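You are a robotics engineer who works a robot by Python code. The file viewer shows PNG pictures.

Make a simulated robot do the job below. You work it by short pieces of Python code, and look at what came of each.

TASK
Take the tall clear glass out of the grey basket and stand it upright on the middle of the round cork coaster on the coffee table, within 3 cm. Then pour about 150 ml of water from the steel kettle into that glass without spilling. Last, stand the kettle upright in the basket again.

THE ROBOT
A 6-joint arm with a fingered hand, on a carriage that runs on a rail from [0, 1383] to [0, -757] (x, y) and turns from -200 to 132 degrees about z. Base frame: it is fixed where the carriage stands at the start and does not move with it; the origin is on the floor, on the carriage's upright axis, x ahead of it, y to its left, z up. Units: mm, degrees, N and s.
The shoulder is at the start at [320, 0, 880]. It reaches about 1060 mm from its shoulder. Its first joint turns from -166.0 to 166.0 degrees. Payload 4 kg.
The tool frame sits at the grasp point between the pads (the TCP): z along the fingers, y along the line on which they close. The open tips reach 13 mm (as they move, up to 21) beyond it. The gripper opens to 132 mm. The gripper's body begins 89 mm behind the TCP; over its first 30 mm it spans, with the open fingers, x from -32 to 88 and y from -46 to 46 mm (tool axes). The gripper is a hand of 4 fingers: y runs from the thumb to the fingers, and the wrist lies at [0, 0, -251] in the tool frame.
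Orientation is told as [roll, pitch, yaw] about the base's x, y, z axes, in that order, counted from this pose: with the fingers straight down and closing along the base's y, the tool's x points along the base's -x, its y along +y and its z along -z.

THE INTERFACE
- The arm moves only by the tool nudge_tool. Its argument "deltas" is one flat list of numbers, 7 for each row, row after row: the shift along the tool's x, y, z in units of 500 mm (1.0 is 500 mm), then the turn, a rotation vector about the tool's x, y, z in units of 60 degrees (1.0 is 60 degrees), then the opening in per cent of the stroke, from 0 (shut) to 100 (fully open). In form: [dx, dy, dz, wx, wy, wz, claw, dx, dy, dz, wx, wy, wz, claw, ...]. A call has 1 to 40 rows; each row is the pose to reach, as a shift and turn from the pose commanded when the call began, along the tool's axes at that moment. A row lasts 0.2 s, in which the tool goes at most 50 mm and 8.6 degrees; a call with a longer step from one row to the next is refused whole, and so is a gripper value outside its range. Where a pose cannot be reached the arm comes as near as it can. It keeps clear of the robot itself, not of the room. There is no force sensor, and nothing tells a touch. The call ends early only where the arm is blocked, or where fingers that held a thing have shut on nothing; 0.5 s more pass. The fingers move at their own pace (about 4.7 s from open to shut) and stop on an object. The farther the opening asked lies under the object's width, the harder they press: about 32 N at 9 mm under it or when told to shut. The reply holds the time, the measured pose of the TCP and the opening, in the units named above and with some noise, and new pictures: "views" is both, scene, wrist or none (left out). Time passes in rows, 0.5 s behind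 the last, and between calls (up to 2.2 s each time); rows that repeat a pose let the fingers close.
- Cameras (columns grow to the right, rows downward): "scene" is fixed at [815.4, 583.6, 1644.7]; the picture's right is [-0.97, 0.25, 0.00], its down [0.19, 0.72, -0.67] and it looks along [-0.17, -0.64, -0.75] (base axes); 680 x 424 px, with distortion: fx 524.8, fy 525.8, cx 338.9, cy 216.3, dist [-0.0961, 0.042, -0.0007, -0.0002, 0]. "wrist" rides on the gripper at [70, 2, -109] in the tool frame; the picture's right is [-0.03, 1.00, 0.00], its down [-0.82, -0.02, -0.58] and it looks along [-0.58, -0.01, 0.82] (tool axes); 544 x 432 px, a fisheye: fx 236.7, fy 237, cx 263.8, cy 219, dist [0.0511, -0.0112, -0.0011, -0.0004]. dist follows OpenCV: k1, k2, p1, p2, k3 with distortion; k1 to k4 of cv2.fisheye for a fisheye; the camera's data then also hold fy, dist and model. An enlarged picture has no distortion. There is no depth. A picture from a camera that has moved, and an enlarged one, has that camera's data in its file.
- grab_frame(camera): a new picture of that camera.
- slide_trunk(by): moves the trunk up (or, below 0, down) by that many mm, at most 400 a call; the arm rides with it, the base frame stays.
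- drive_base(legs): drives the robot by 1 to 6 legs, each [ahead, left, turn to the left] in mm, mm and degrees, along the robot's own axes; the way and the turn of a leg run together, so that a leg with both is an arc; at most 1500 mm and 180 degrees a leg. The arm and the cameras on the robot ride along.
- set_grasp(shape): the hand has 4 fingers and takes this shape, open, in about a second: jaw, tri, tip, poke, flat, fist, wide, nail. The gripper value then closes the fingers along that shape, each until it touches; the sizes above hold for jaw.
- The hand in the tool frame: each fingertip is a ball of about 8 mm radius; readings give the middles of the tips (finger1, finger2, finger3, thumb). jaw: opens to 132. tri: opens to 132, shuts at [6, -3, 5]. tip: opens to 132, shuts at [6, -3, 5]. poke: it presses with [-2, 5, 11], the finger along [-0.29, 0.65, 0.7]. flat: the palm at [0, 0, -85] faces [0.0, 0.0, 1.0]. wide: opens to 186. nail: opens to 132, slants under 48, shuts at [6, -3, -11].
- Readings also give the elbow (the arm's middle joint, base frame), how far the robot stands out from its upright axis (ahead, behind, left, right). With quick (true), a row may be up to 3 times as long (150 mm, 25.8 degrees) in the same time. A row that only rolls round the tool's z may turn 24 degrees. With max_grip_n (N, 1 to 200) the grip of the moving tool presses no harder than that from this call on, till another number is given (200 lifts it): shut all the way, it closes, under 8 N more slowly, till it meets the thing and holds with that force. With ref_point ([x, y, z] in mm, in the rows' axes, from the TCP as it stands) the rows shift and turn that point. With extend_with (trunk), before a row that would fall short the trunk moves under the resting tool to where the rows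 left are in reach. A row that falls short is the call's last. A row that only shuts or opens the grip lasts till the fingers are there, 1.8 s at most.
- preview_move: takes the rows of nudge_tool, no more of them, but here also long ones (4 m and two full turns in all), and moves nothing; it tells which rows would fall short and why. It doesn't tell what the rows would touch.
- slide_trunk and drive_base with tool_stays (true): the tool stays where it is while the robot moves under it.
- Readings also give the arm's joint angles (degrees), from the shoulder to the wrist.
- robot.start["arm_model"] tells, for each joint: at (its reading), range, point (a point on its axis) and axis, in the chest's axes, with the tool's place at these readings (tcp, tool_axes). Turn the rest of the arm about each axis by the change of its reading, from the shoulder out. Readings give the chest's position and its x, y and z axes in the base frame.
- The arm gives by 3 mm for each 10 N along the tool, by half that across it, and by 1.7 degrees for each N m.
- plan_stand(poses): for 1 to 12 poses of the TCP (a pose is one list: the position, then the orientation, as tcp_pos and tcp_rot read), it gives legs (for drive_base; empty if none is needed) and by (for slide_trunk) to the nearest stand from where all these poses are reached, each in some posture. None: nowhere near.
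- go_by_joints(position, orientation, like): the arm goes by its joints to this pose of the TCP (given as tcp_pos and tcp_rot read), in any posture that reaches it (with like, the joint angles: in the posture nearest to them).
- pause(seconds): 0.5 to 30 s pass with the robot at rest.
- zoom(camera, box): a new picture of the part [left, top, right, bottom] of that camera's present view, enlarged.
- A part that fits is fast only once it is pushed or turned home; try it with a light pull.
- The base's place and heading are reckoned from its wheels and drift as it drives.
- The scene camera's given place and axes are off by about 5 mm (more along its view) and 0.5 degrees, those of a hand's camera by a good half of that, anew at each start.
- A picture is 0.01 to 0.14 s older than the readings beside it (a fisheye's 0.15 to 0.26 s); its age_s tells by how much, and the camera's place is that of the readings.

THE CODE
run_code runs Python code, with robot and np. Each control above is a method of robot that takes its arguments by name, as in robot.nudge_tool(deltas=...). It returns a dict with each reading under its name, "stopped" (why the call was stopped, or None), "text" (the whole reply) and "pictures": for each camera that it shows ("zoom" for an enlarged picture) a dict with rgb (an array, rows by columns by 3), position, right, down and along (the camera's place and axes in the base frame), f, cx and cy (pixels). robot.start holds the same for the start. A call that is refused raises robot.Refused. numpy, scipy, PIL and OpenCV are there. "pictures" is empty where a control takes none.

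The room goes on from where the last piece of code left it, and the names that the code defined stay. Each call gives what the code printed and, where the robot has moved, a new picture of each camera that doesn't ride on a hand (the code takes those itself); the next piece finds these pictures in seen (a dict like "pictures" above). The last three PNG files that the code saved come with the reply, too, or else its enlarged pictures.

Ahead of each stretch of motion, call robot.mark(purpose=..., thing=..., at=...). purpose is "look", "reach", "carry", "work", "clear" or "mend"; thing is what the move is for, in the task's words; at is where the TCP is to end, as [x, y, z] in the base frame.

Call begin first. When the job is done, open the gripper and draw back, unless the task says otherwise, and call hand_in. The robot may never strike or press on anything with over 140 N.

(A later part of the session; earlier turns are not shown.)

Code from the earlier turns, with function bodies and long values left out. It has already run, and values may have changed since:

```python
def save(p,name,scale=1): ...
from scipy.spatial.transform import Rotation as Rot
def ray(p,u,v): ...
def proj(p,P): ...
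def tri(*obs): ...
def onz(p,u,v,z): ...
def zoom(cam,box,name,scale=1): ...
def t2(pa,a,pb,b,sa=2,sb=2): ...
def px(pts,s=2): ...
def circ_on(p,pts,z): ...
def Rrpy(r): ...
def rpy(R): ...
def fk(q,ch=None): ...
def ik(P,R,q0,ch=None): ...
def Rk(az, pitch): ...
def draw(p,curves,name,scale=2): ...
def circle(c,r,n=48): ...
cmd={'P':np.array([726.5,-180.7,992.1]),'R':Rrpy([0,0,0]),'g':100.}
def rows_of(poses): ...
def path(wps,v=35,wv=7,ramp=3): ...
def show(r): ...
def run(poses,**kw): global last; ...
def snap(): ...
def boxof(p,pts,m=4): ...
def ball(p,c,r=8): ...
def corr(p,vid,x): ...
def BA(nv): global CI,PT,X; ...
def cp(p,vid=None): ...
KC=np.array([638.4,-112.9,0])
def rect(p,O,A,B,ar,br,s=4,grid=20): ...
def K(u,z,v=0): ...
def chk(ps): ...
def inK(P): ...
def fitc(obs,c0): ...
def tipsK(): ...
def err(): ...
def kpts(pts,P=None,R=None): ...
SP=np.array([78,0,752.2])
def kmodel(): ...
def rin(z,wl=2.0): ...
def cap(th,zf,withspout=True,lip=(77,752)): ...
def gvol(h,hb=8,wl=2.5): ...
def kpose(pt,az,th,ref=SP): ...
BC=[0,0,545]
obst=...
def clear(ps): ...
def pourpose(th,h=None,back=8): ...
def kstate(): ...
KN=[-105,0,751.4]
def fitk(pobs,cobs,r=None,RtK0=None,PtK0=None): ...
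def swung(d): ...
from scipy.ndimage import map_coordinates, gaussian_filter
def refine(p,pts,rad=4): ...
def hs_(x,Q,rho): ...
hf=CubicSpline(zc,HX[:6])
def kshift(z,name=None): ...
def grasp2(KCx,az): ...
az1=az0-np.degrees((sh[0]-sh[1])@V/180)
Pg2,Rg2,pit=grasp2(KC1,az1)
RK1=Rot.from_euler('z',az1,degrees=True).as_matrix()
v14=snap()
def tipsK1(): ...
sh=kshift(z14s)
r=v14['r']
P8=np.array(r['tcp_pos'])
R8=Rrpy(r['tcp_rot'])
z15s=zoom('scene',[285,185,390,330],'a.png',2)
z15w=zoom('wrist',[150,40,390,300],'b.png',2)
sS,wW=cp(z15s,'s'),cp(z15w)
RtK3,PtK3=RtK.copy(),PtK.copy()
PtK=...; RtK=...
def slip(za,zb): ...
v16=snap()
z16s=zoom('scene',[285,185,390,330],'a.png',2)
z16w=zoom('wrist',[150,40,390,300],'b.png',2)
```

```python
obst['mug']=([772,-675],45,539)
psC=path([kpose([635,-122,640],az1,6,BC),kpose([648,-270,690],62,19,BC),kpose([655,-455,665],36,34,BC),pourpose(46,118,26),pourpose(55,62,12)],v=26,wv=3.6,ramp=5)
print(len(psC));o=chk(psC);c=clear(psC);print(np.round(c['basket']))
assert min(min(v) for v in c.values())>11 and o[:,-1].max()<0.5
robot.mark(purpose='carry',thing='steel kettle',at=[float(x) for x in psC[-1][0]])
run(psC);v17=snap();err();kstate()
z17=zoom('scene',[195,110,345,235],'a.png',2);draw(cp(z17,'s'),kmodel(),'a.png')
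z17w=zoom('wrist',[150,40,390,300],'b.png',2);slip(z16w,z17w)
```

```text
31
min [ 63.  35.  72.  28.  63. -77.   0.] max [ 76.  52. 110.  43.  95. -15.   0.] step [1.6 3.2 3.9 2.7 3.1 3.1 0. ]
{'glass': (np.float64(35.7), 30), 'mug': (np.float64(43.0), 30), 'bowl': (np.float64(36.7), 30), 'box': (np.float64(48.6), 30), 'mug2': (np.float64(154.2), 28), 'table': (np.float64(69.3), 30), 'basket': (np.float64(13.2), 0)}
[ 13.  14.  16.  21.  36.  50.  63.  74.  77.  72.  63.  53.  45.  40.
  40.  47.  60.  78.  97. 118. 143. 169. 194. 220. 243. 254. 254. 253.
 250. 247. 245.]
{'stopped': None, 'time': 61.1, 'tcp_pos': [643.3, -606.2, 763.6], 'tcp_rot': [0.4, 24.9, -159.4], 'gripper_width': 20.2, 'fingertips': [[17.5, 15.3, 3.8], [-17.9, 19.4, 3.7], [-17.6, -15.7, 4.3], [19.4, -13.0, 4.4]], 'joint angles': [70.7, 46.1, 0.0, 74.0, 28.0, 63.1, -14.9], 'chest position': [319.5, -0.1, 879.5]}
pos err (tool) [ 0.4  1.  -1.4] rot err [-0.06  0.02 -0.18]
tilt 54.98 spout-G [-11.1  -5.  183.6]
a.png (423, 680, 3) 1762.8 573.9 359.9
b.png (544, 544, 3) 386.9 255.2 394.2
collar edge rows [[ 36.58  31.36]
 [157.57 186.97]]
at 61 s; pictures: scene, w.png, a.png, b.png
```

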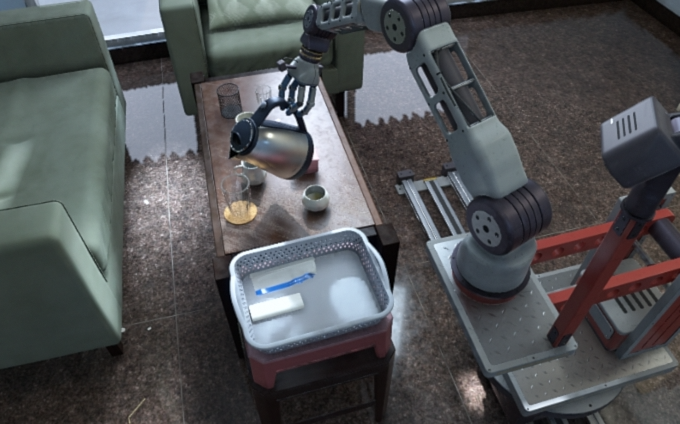

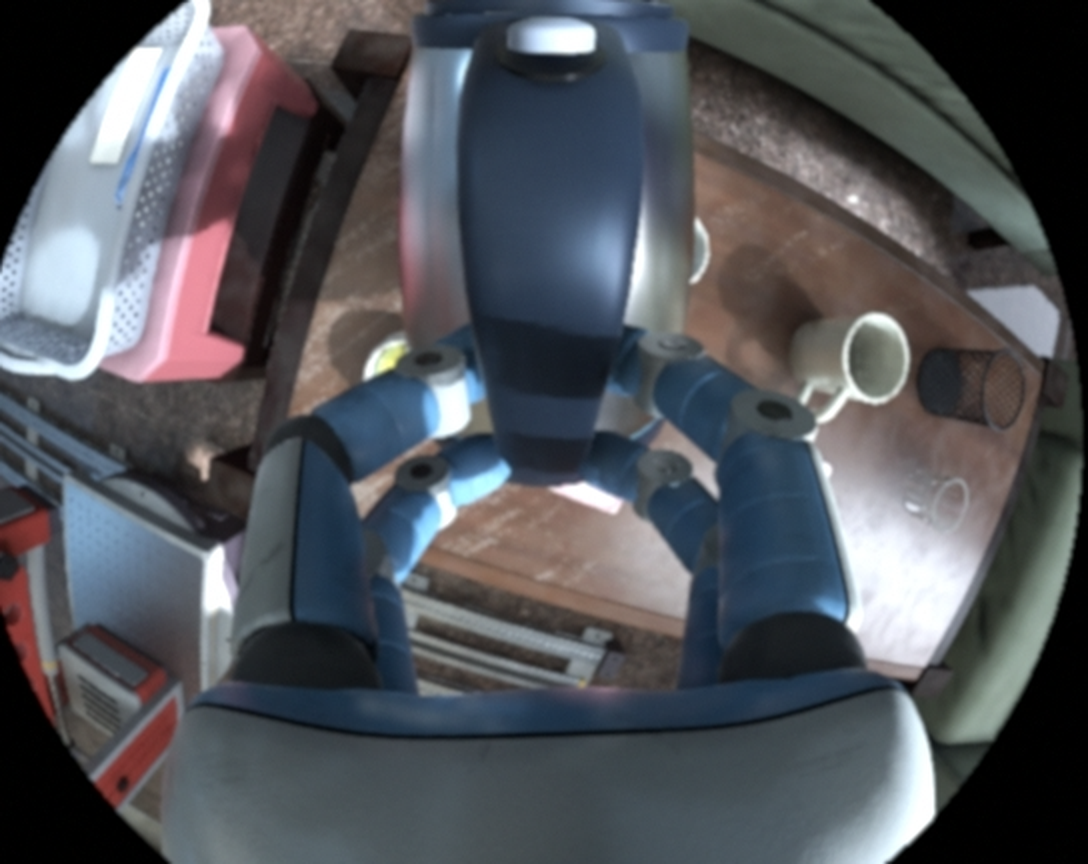

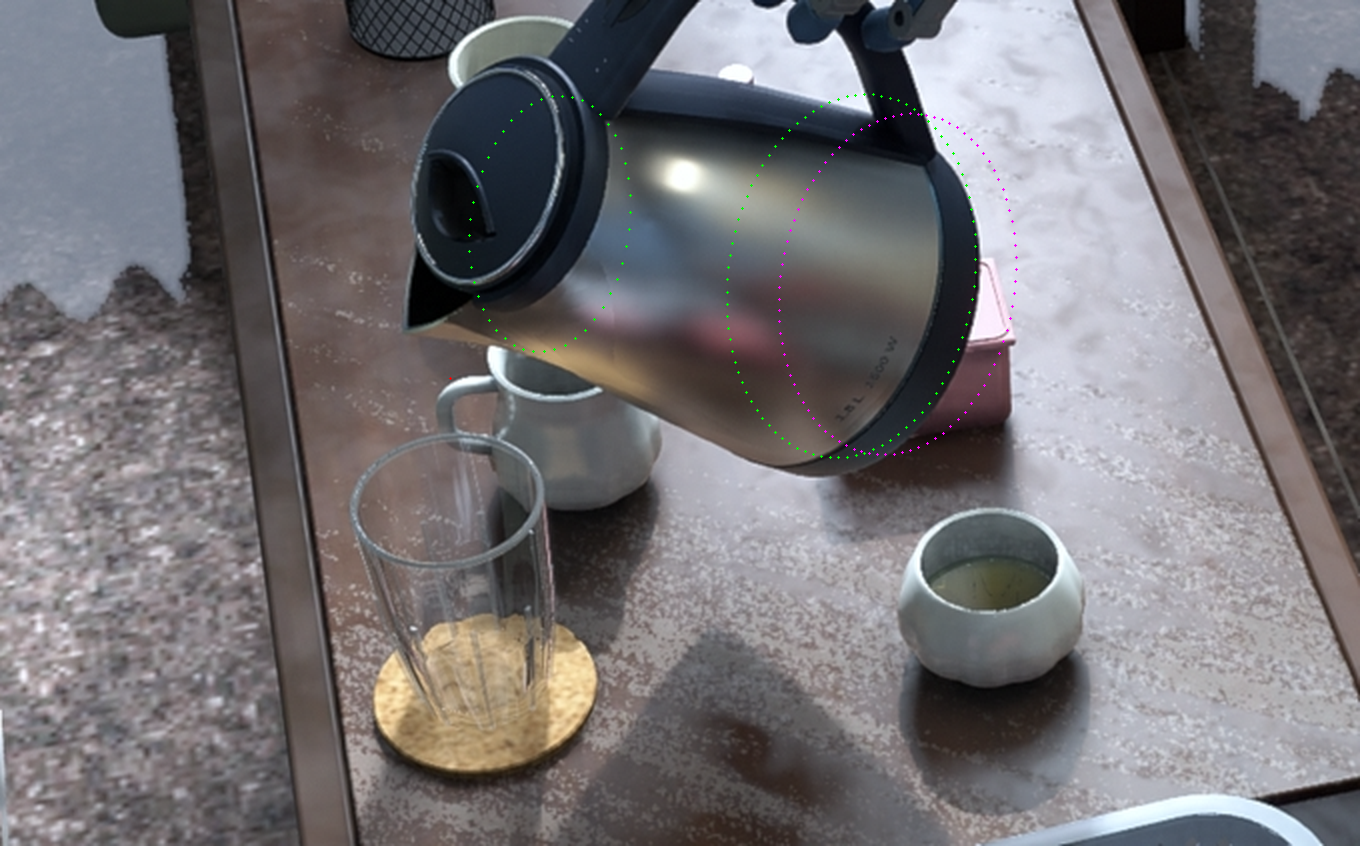

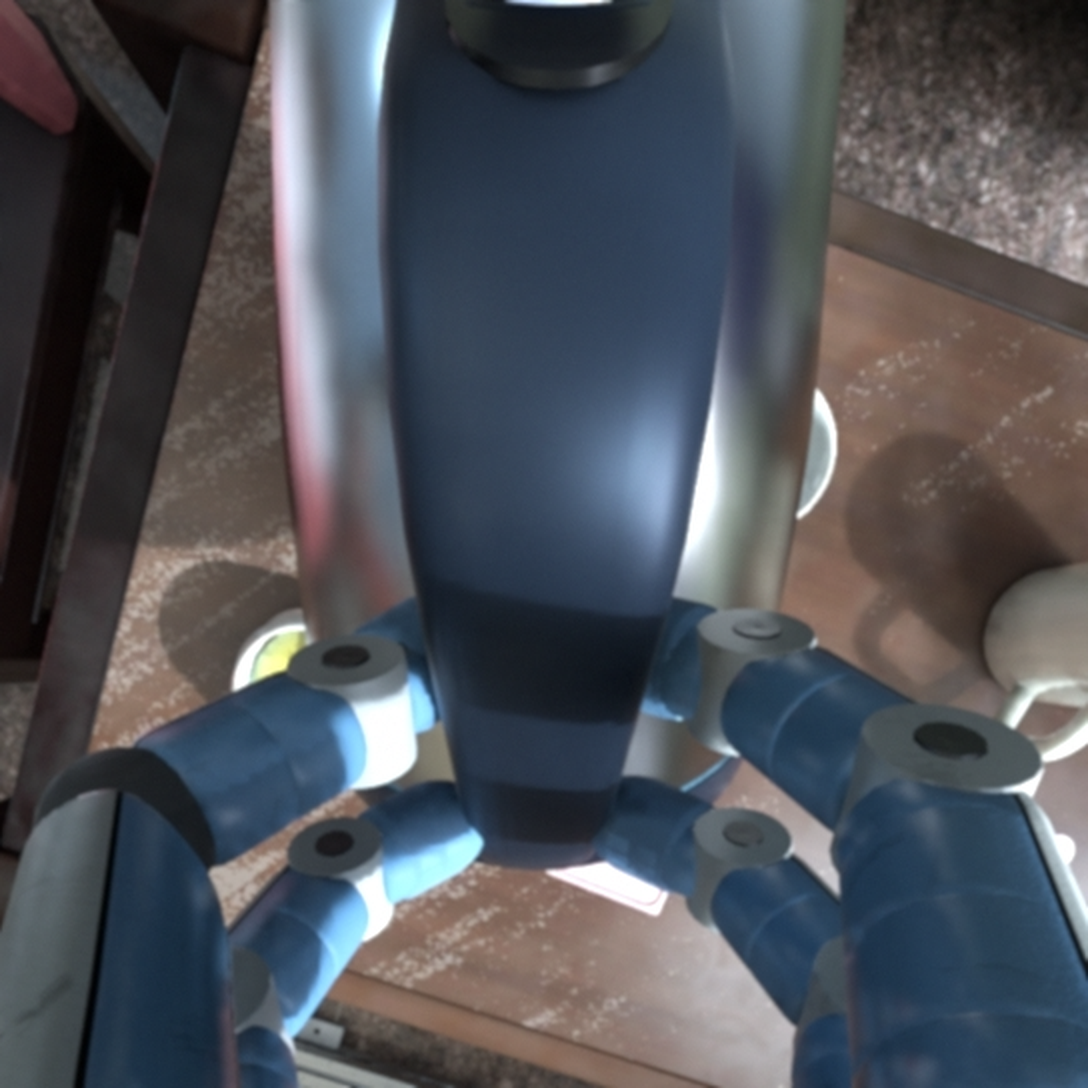

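```python
z17h=zoom('scene',[225,85,320,180],'a.png',2)
z17f=zoom('scene',[258,75,322,125],'b.png',2)
z17t=zoom('wrist',[185,0,365,130],'c.png',2)
```

```text
a.png (423, 680, 3) 2312.5 635.1 583.0
b.png (423, 680, 3) 4366.7 750.1 1183.4
c.png (544, 544, 3) 494.3 233.4 704.1
at 61 s; pictures: a.png, b.png, c.png
```

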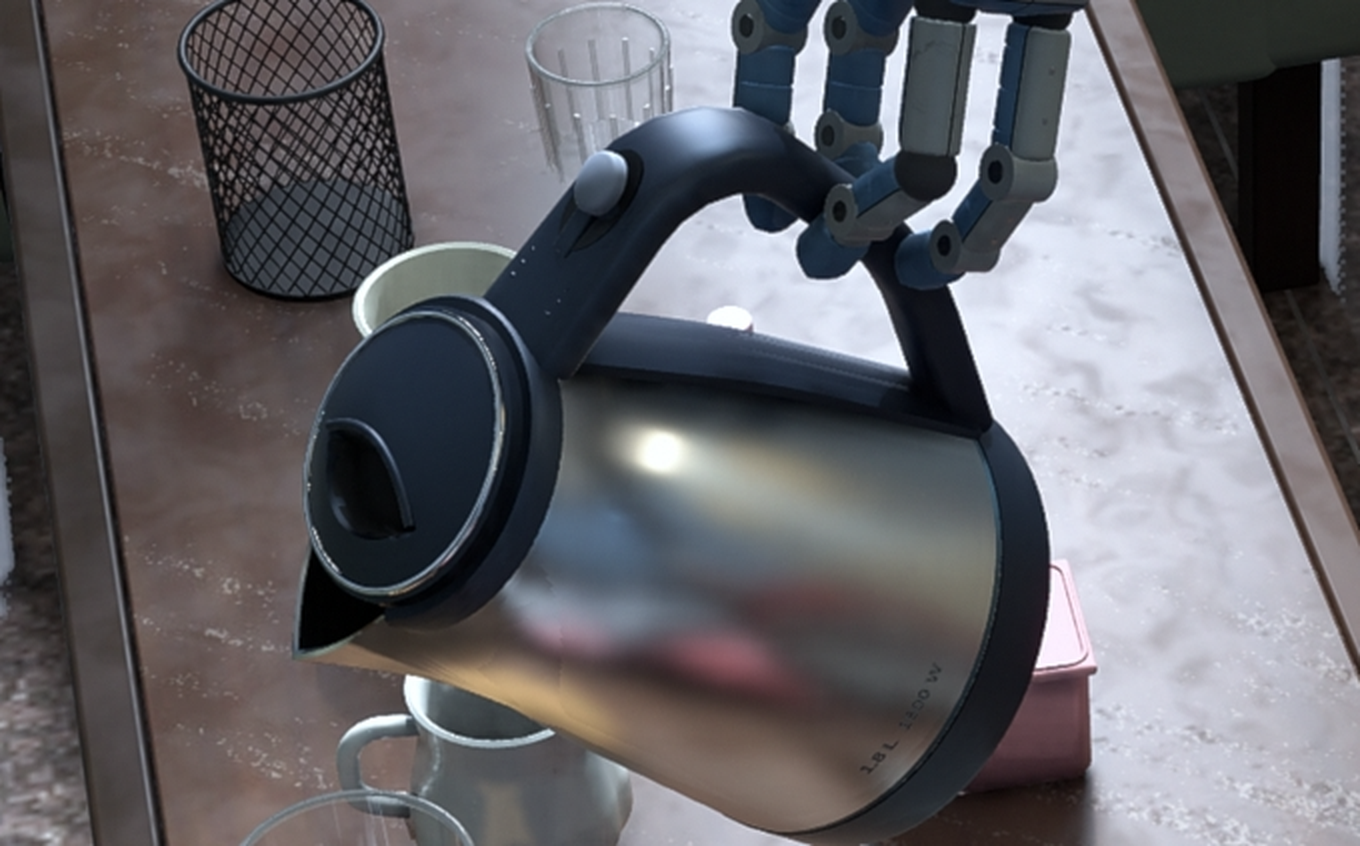

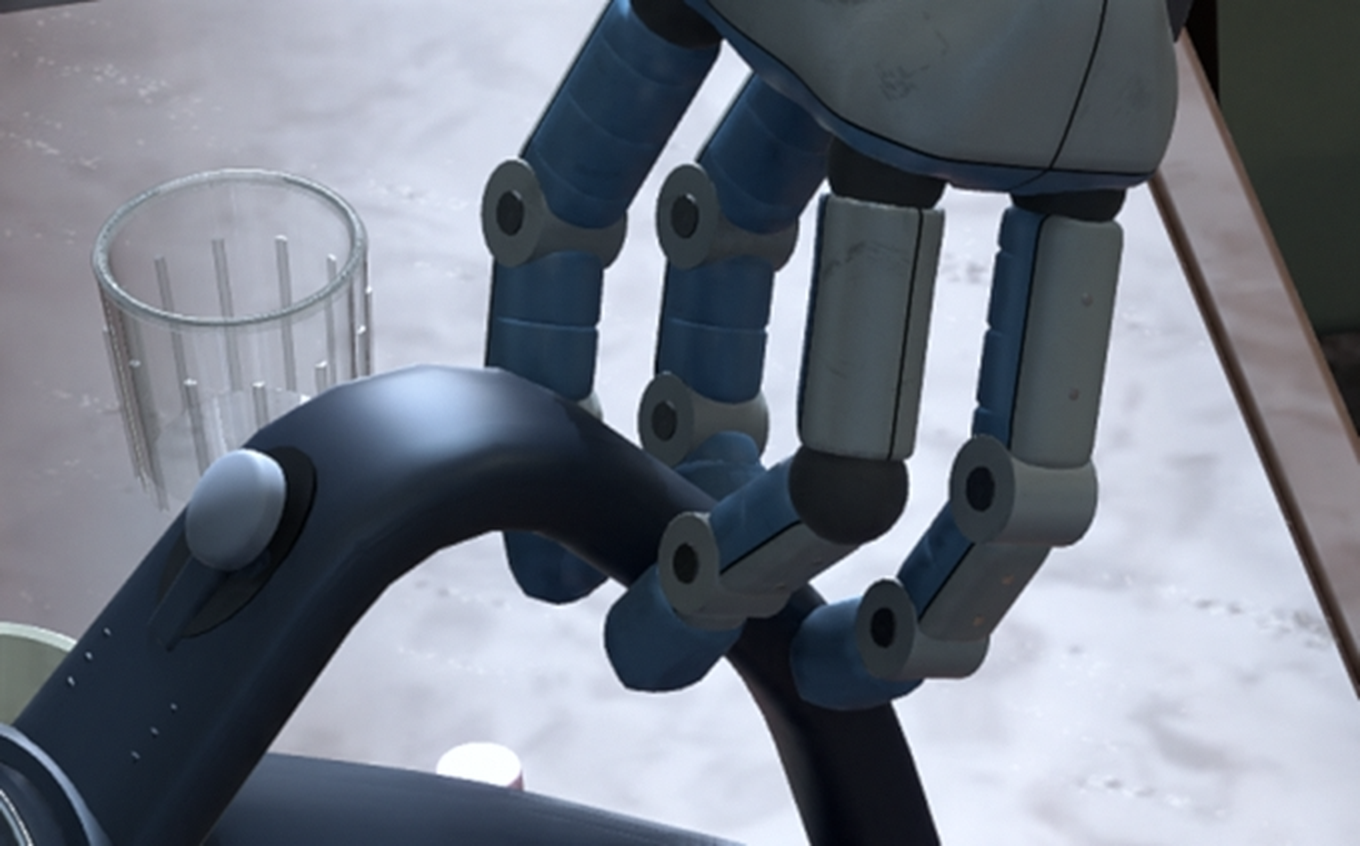

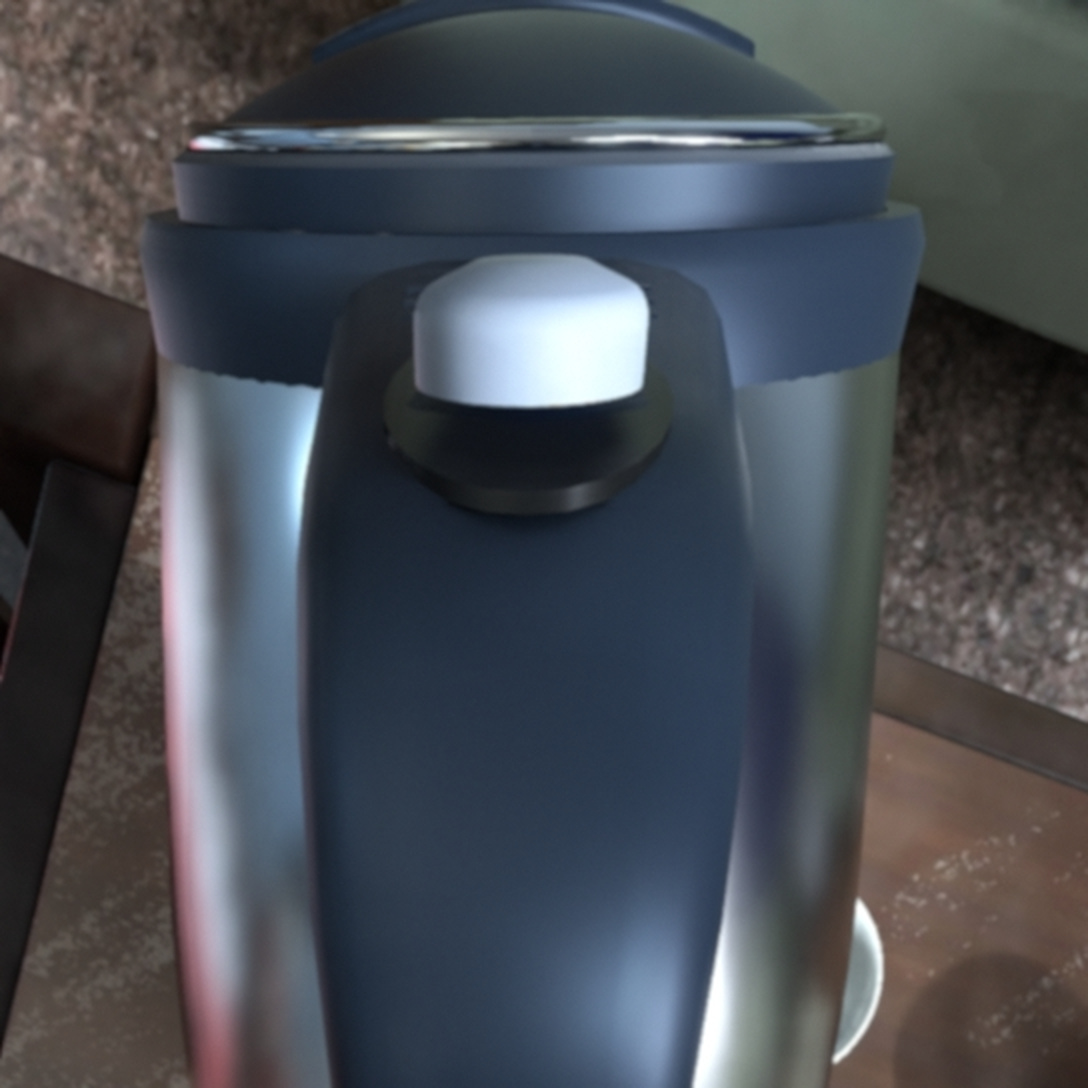

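```python
RtK4,PtK4=RtK.copy(),PtK.copy()
sS,sF,wT,wW=cp(z17h,'s'),cp(z17f,'s'),cp(z17t),cp(z17w)
RtK,PtK=fitk([(sS,(293,655),SP),(sF,(229,507),KN),(sF,(89,657),[-67.7,-11,749.3]),(sF,(154,732),[-67.7,11,749.3]),(wT,(532,286),KN)],
  [(sS,[(985,450),(999,520),(996,600),(972,690),(925,765),(860,813),(790,834)],573.7,80.9),(wT,[(175,364),(240,380),(315,387),(745,387),(820,376),(885,360)],741.2,52),(wW,[(685,784),(720,762),(410,786),(440,797)],573.7,80.9)])
kstate()
def tipoff(r=None,Rk_=None,Pk_=None):
    r=r or last;Rk_=RtK if Rk_ is None else Rk_;Pk_=PtK if Pk_ is None else Pk_
    t=(np.array(r['fingertips'])-Pk_)@Rk_;print('tips',t.round(1).tolist(),'off',(t[:,0]-hf(t[:,2])).round(1))
tipoff(v14['r'],RtK3,PtK3);tipoff(v16['r'],RtK4,PtK4);tipoff()
print('rel to closing',np.degrees(Rot.from_matrix(RtK3.T@RtK).as_rotvec()).round(1))
print('ZYX',Rot.from_matrix(Rrpy(last['tcp_rot'])@RtK).as_euler('ZYX',degrees=True))
draw(sS,kmodel(),'a.png')
```

```text
fit [  5.7   4.4 -10.    1.4  -7.   -2.4] rms 0.76
tilt 47.99 spout-G [  4.7 -10.6 207.2]
tips [[-117.0, -17.2, 676.7], [-125.9, -19.5, 642.1], [-126.2, 14.7, 641.2], [-117.3, 13.7, 677.7]] off [13.2 -3.  -3.5 13. ]
tips [[-116.8, -15.2, 678.0], [-125.3, -18.6, 642.9], [-124.5, 16.8, 642.3], [-117.5, 16.2, 678.2]] off [13.5 -2.2 -1.6 12.9]
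tips [[-116.6, -13.5, 676.5], [-126.9, -19.0, 642.8], [-127.8, 16.1, 641.9], [-116.8, 14.9, 677.3]] off [13.5 -3.8 -4.9 13.5]
rel to closing [ 1.7 -1.8 -2.6]
ZYX [16.22554355 47.96791973 -1.75372861]
at 61 s; pictures: a.png
```

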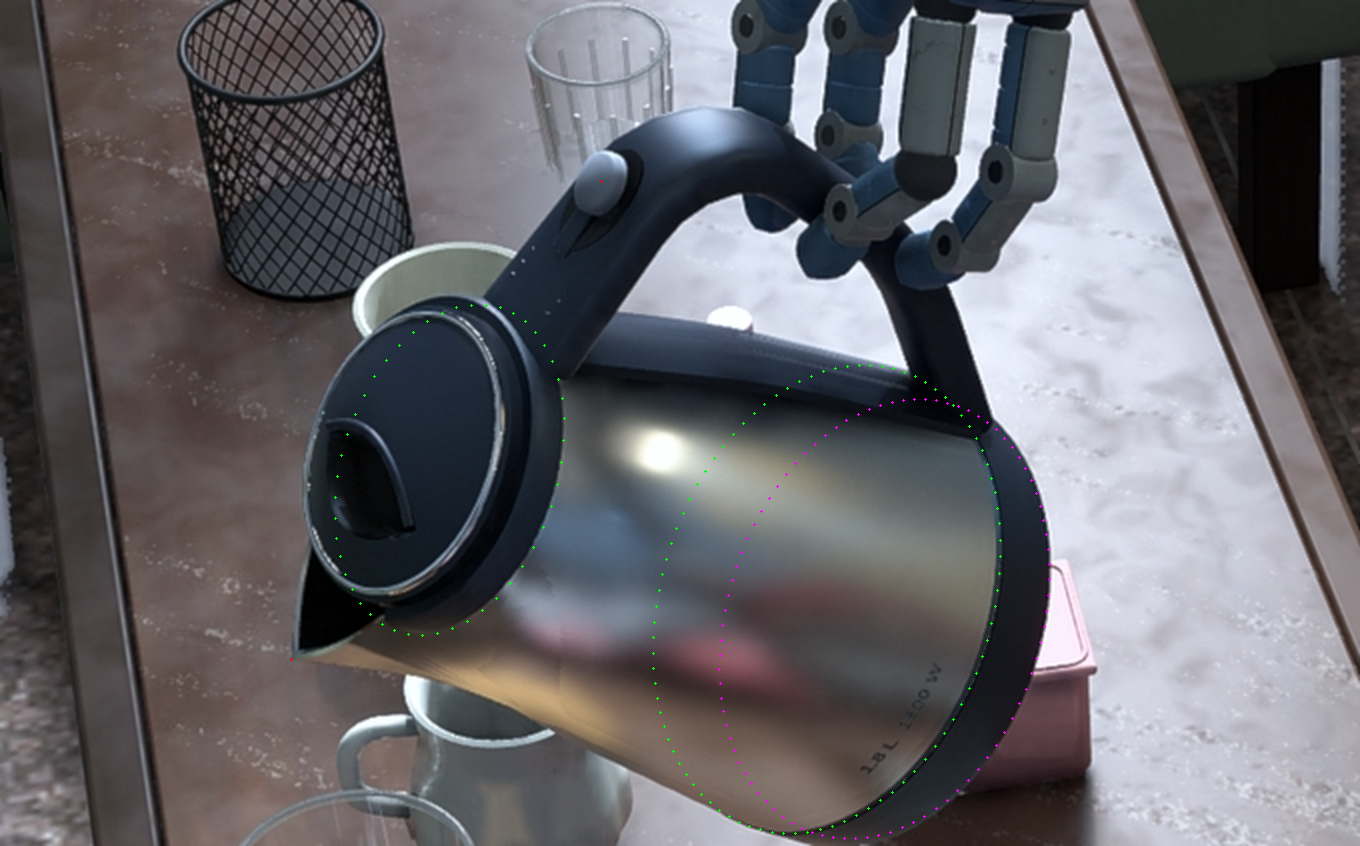

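```python
ps=path([pourpose(64,28,13)],v=10,wv=1.8,ramp=3);print(len(ps));chk(ps);c=clear(ps)
assert min(min(v) for v in c.values())>8
robot.mark(purpose='work',thing='pour water from the steel kettle into the glass',at=[float(x) for x in pourpose(74,22,10)[0]])
run(ps);v18=snap();err();kstate()
def look():
    global zh,zt,zg
    zh=zoom('scene',[215,95,330,200],'a.png',2);draw(cp(zh,'s'),kmodel(),'a.png')
    zt=zoom('wrist',[185,0,365,130],'b.png',2)
    zg=zoom('scene',[205,150,275,228],'c.png',2)
look();zg18=zg
```

```text
13
min [ 64.  46.  70.  10.  63. -14.   0.] max [71. 47. 74. 28. 65. -1.  0.] step [0.7 0.2 0.5 1.8 0.3 1.5 0. ]
{'glass': (np.float64(13.8), 12), 'mug': (np.float64(31.4), 0), 'bowl': (np.float64(30.4), 12), 'box': (np.float64(36.0), 12), 'mug2': (np.float64(152.5), 0), 'table': (np.float64(63.4), 12), 'basket': (np.float64(235.5), 12)}
{'stopped': None, 'time': 64.2, 'tcp_pos': [660.1, -599.5, 758.3], 'tcp_rot': [-1.6, 9.0, -157.8], 'gripper_width': 18.0, 'fingertips': [[17.7, 4.9, -0.8], [-18.2, 18.4, 4.9], [-18.3, -15.1, 3.4], [18.5, -6.8, 1.6]], 'joint angles': [63.6, 47.0, 0.0, 69.7, 10.0, 64.5, -0.4], 'chest position': [319.5, -0.2, 879.5]}
pos err (tool) [-0.5  0.3 -0.9] rot err [-0.02  0.05  0.12]
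tilt 63.95 spout-G [-12.5  -5.3 149. ]
a.png (423, 680, 3) 2098.1 607.7 488.3
b.png (544, 544, 3) 494.3 233.4 704.1
c.png (423, 680, 3) 2832.8 876.4 359.6
at 64 s; pictures: scene, a.png, b.png, c.png
```

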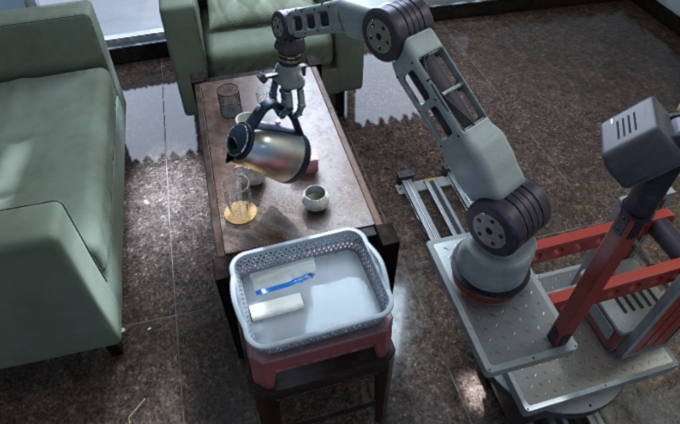

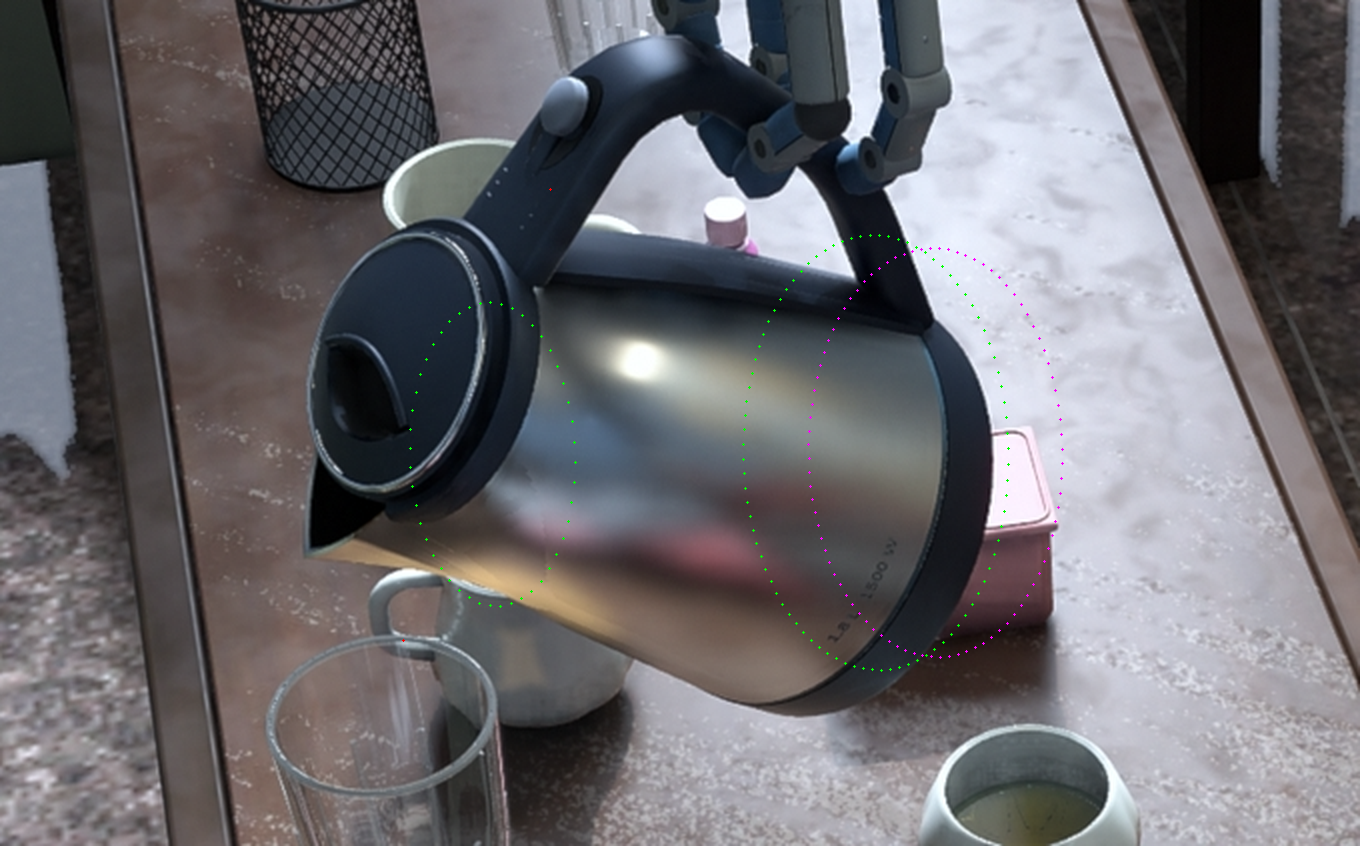

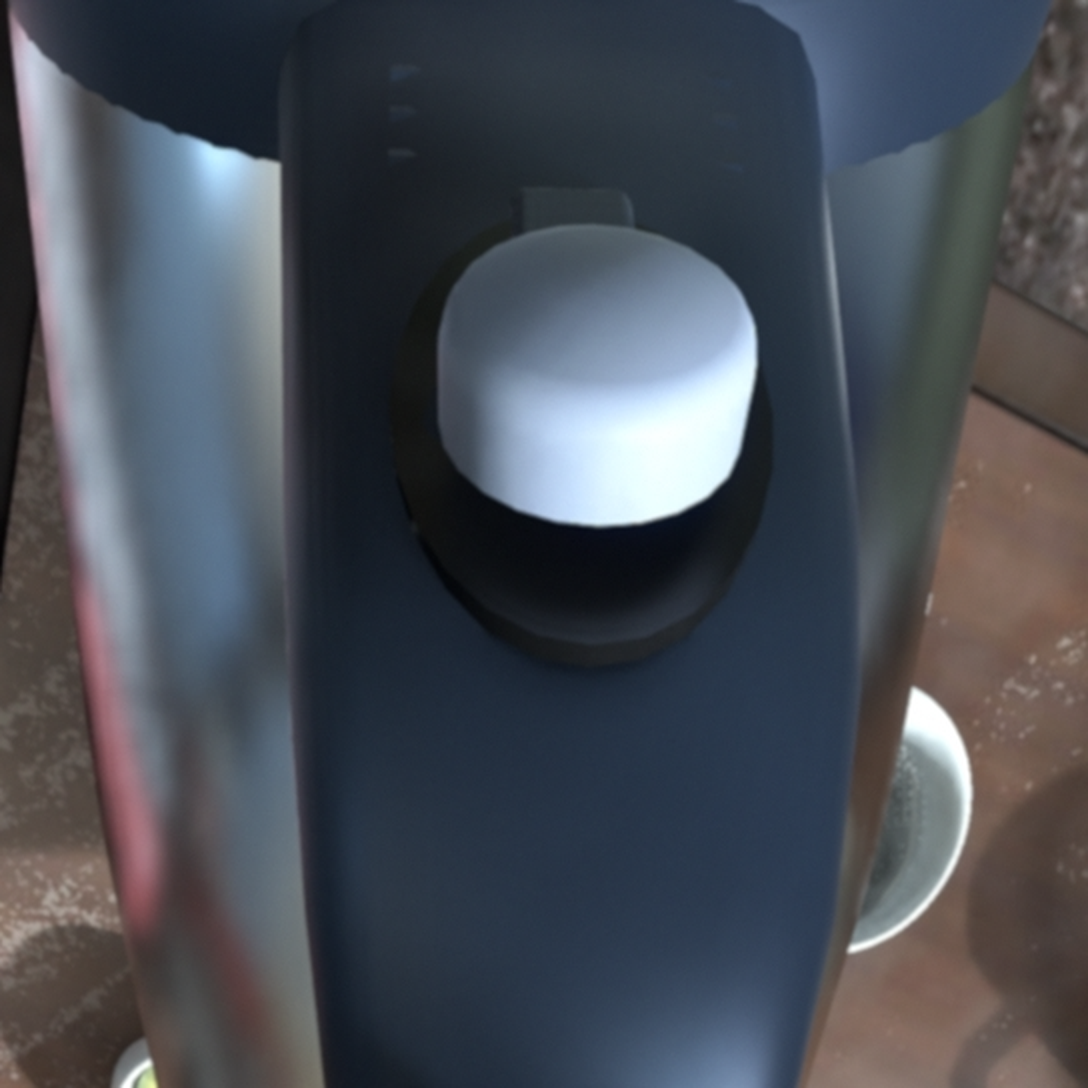

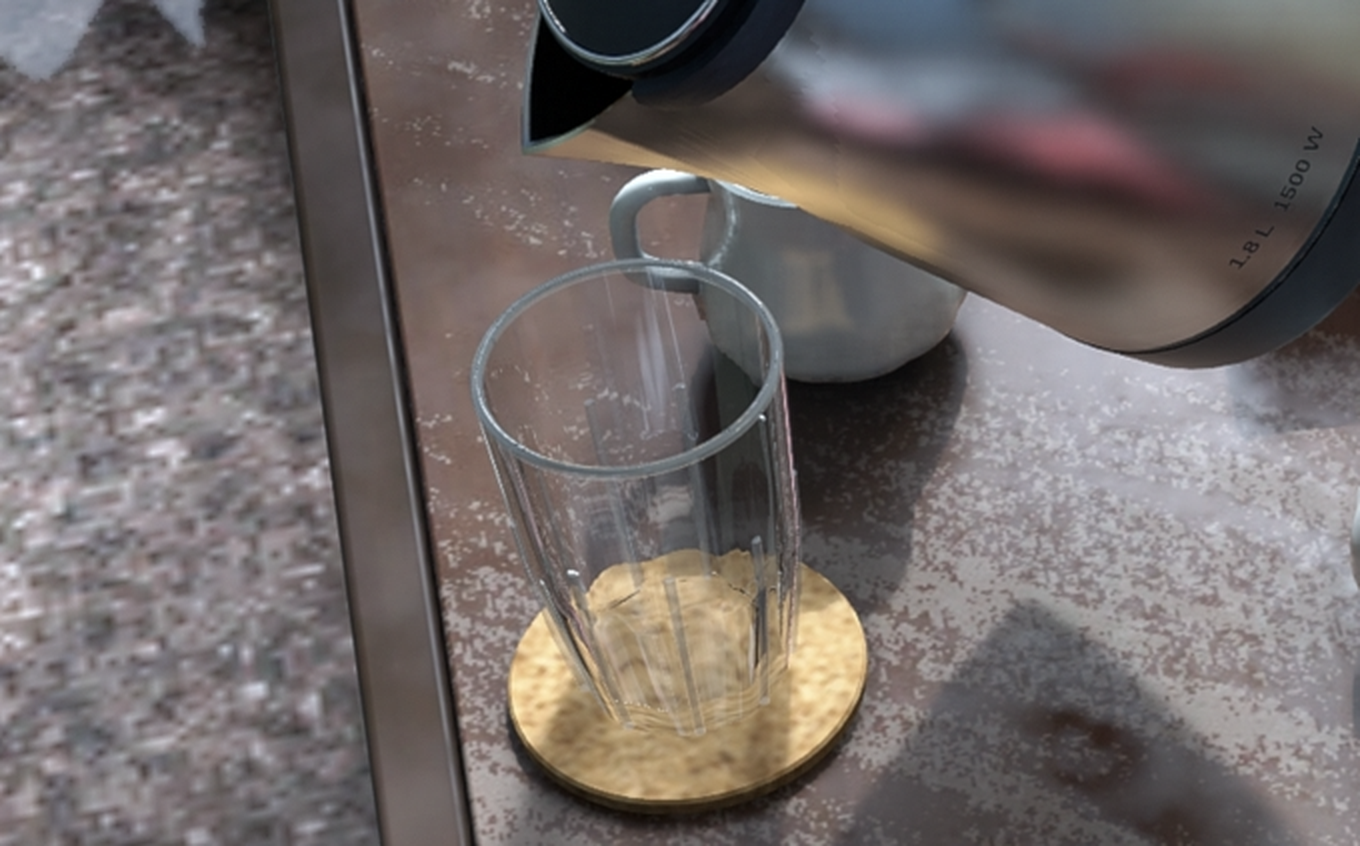

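```python
RtK5,PtK5=RtK.copy(),PtK.copy()
z18f=zoom('scene',[252,80,316,130],'b.png',2)
z18w=zoom('wrist',[150,40,390,300],'c.png',2)
sS,wT=cp(zh,'s'),cp(zt)
RtK,PtK=fitk([(sS,(304,556),SP),(sS,(561,107),KN),(sS,(498,182),[-67.7,-11,749.3]),(sS,(531,215),[-67.7,11,749.3]),(wT,(597,318),KN),(wT,(400,112),[-67.7,11,749.3]),(wT,(723,120),[-67.7,-11,749.3])],
  [(sS,[(930,350),(944,410),(942,490),(920,570),(880,636),(825,684),(765,703)],573.7,80.9),(wT,[(60,72),(160,127),(265,159),(840,168),(930,138),(1010,88)],741.2,52)])
kstate();tipoff()
print('rel to closing',np.degrees(Rot.from_matrix(RtK3.T@RtK).as_rotvec()).round(1))
print('ZYX',Rot.from_matrix(Rrpy(last['tcp_rot'])@RtK).as_euler('ZYX',degrees=True))
print('knob in tool',RtK@KN+PtK,'corner',RtK@[-134,0,735]+PtK)
draw(sS,kmodel(),'a.png')
```

```text
b.png (423, 680, 3) 4374.1 801.0 1143.1
c.png (544, 544, 3) 386.9 255.2 394.2
fit [  5.7   2.  -30.7   1.3 -15.    1.8] rms 0.49
tilt 48.98 spout-G [ 14.8   5.3 203.7]
tips [[-111.9, -0.8, 674.0], [-125.8, -16.0, 641.2], [-127.9, 17.5, 640.5], [-109.7, 11.0, 672.9]] off [17.8 -3.2 -5.5 19.8]
rel to closing [  2.6 -16.8  -1. ]
ZYX [22.29937723 48.89931886  3.33425163]
knob in tool [ 86.87229156   7.54899208 -36.13683156] corner [ 57.59067462   6.2069594  -51.97178839]
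at 64 s; pictures: b.png, c.png, a.png
```

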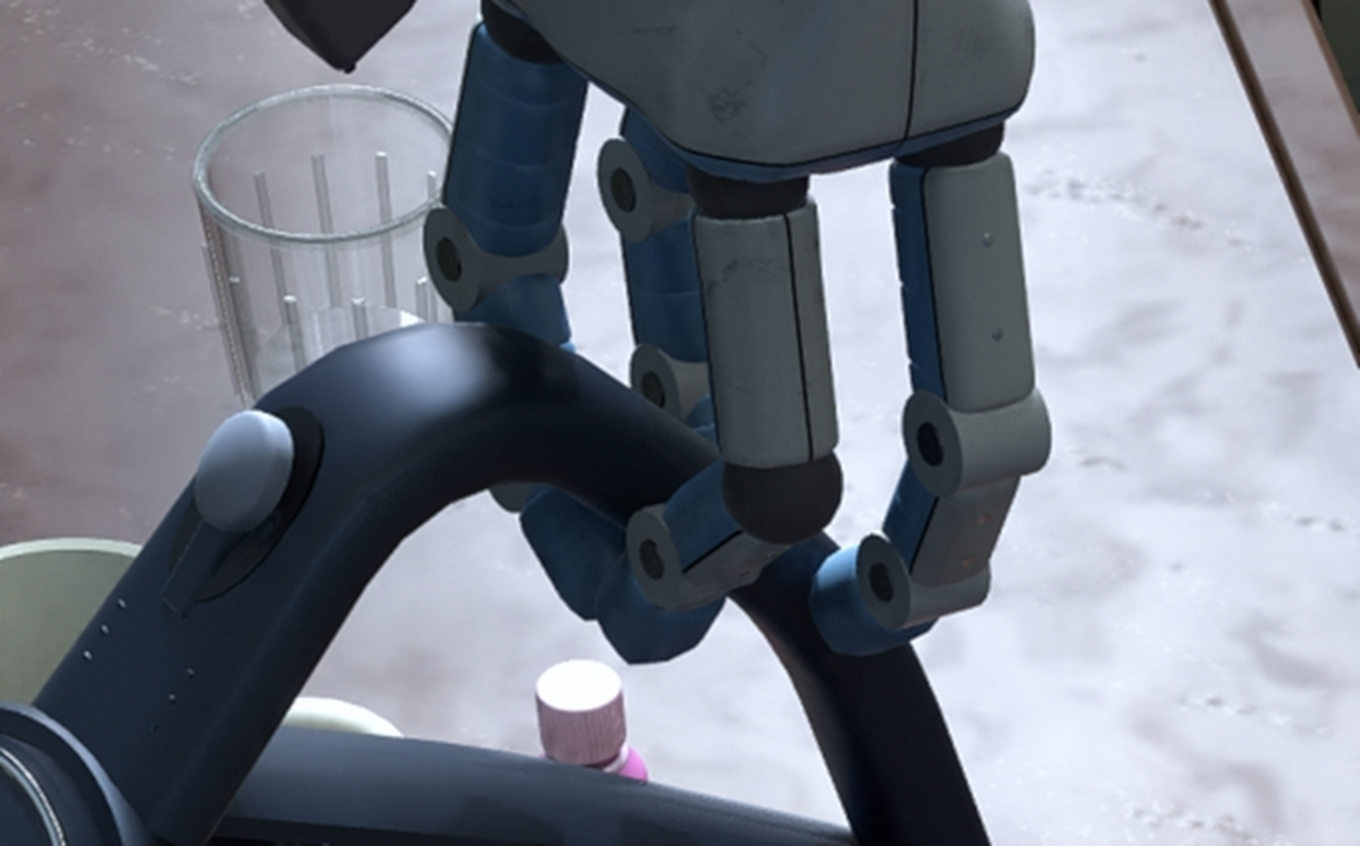

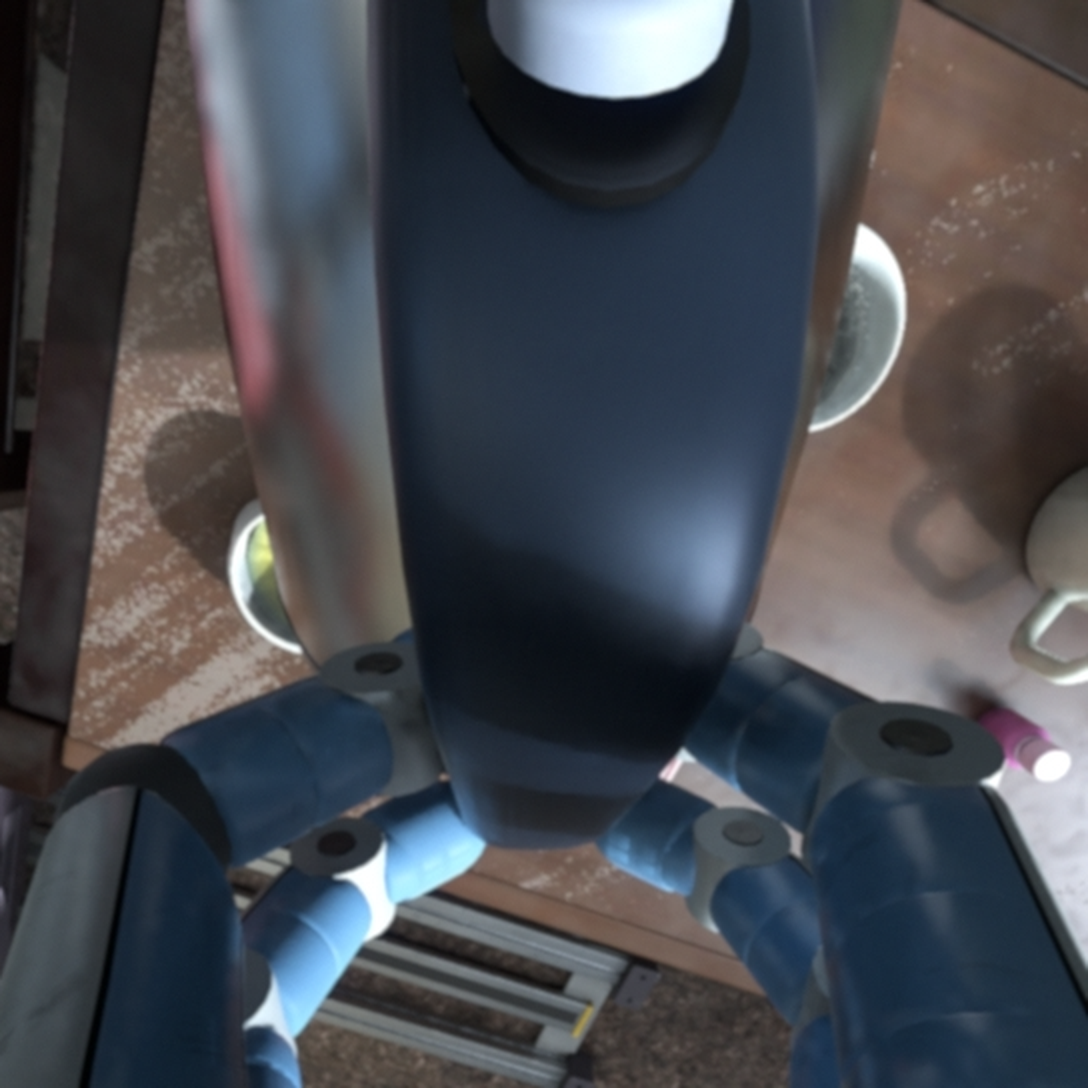

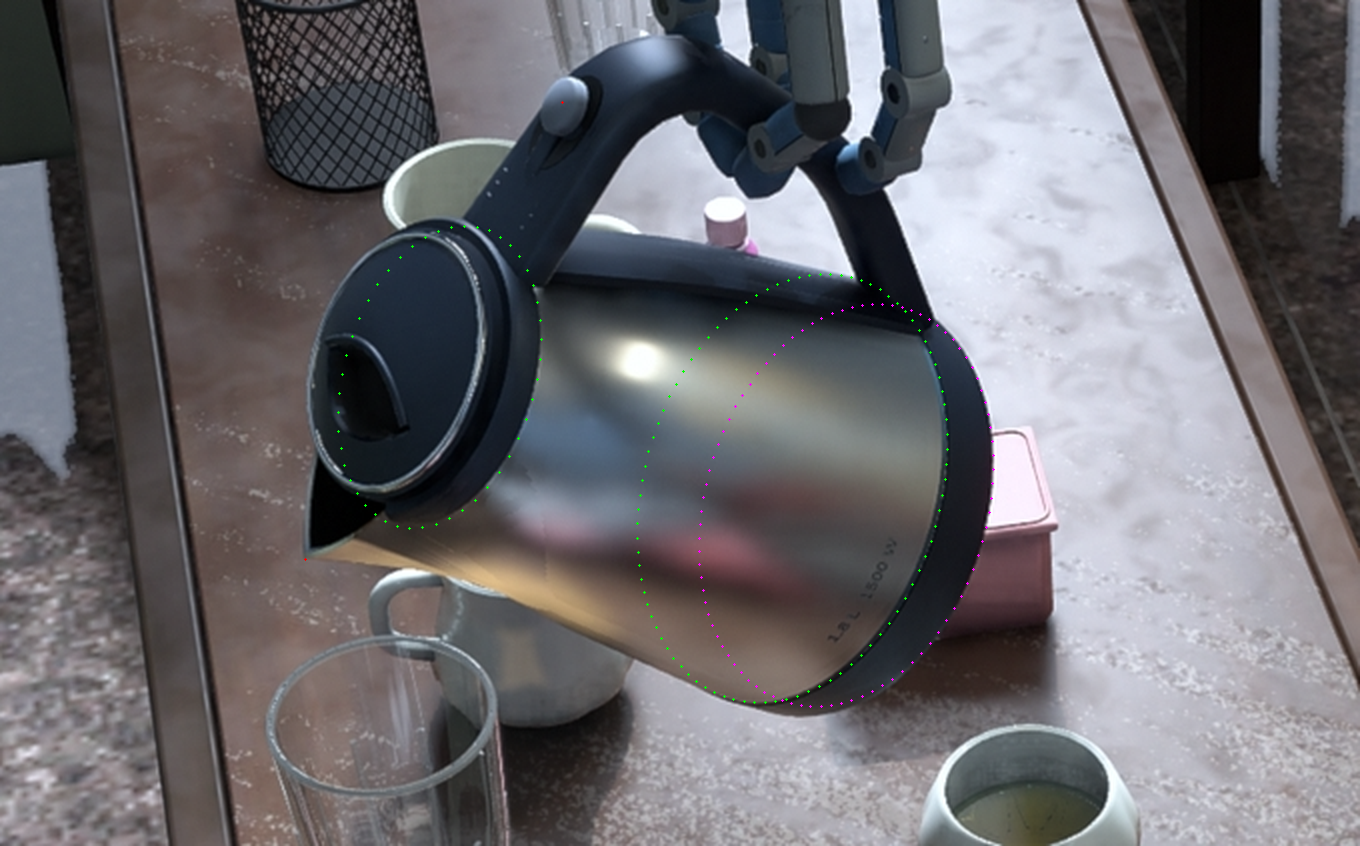

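```python
ps=path([pourpose(63,29,15)],v=9,wv=1.7,ramp=3);print(len(ps));chk(ps);c=clear(ps)
assert min(min(v) for v in c.values())>8
chk([pourpose(t,22,8) for t in range(63,92,4)])
robot.mark(purpose='work',thing='pour water from the steel kettle into the glass',at=[float(x) for x in pourpose(74,22,10)[0]])
run(ps);v19=snap();err();kstate();zt18=zt;look()
```

```text
12
min [59. 47. 70. -6. 63. -0.  0.] max [64. 47. 71. 10. 65. 11.  0.] step [0.5 0.1 0.1 1.8 0.2 1.3 0. ]
{'glass': (np.float64(14.8), 11), 'mug': (np.float64(30.2), 0), 'bowl': (np.float64(28.2), 11), 'box': (np.float64(33.9), 11), 'mug2': (np.float64(153.8), 11), 'table': (np.float64(61.1), 11), 'basket': (np.float64(235.3), 0)}
min [ 43.  48.  45. -29.  63.  12.   0.] max [58. 58. 71. -6. 92. 27.  0.] step [2.2 2.9 5.4 4.1 5.1 3.7 0. ]
{'stopped': None, 'time': 66.9, 'tcp_pos': [657.1, -598.2, 750.8], 'tcp_rot': [0.1, -4.9, -157.5], 'gripper_width': 16.4, 'fingertips': [[17.9, 5.1, -0.1], [-18.2, 18.4, 4.9], [-18.3, -15.1, 3.4], [18.5, -6.8, 1.6]], 'joint angles': [58.9, 47.0, 0.0, 70.5, -5.6, 63.1, 11.2], 'chest position': [319.5, -0.2, 879.5]}
pos err (tool) [ 0.7  0.5 -1.1] rot err [-0.14  0.24  0.24]
tilt 62.76 spout-G [-12.3  -6.  150.8]
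a.png (423, 680, 3) 2098.1 607.7 488.3
b.png (544, 544, 3) 494.3 233.4 704.1
c.png (423, 680, 3) 2832.8 876.4 359.6
at 69 s; pictures: scene, a.png, b.png, c.png
```

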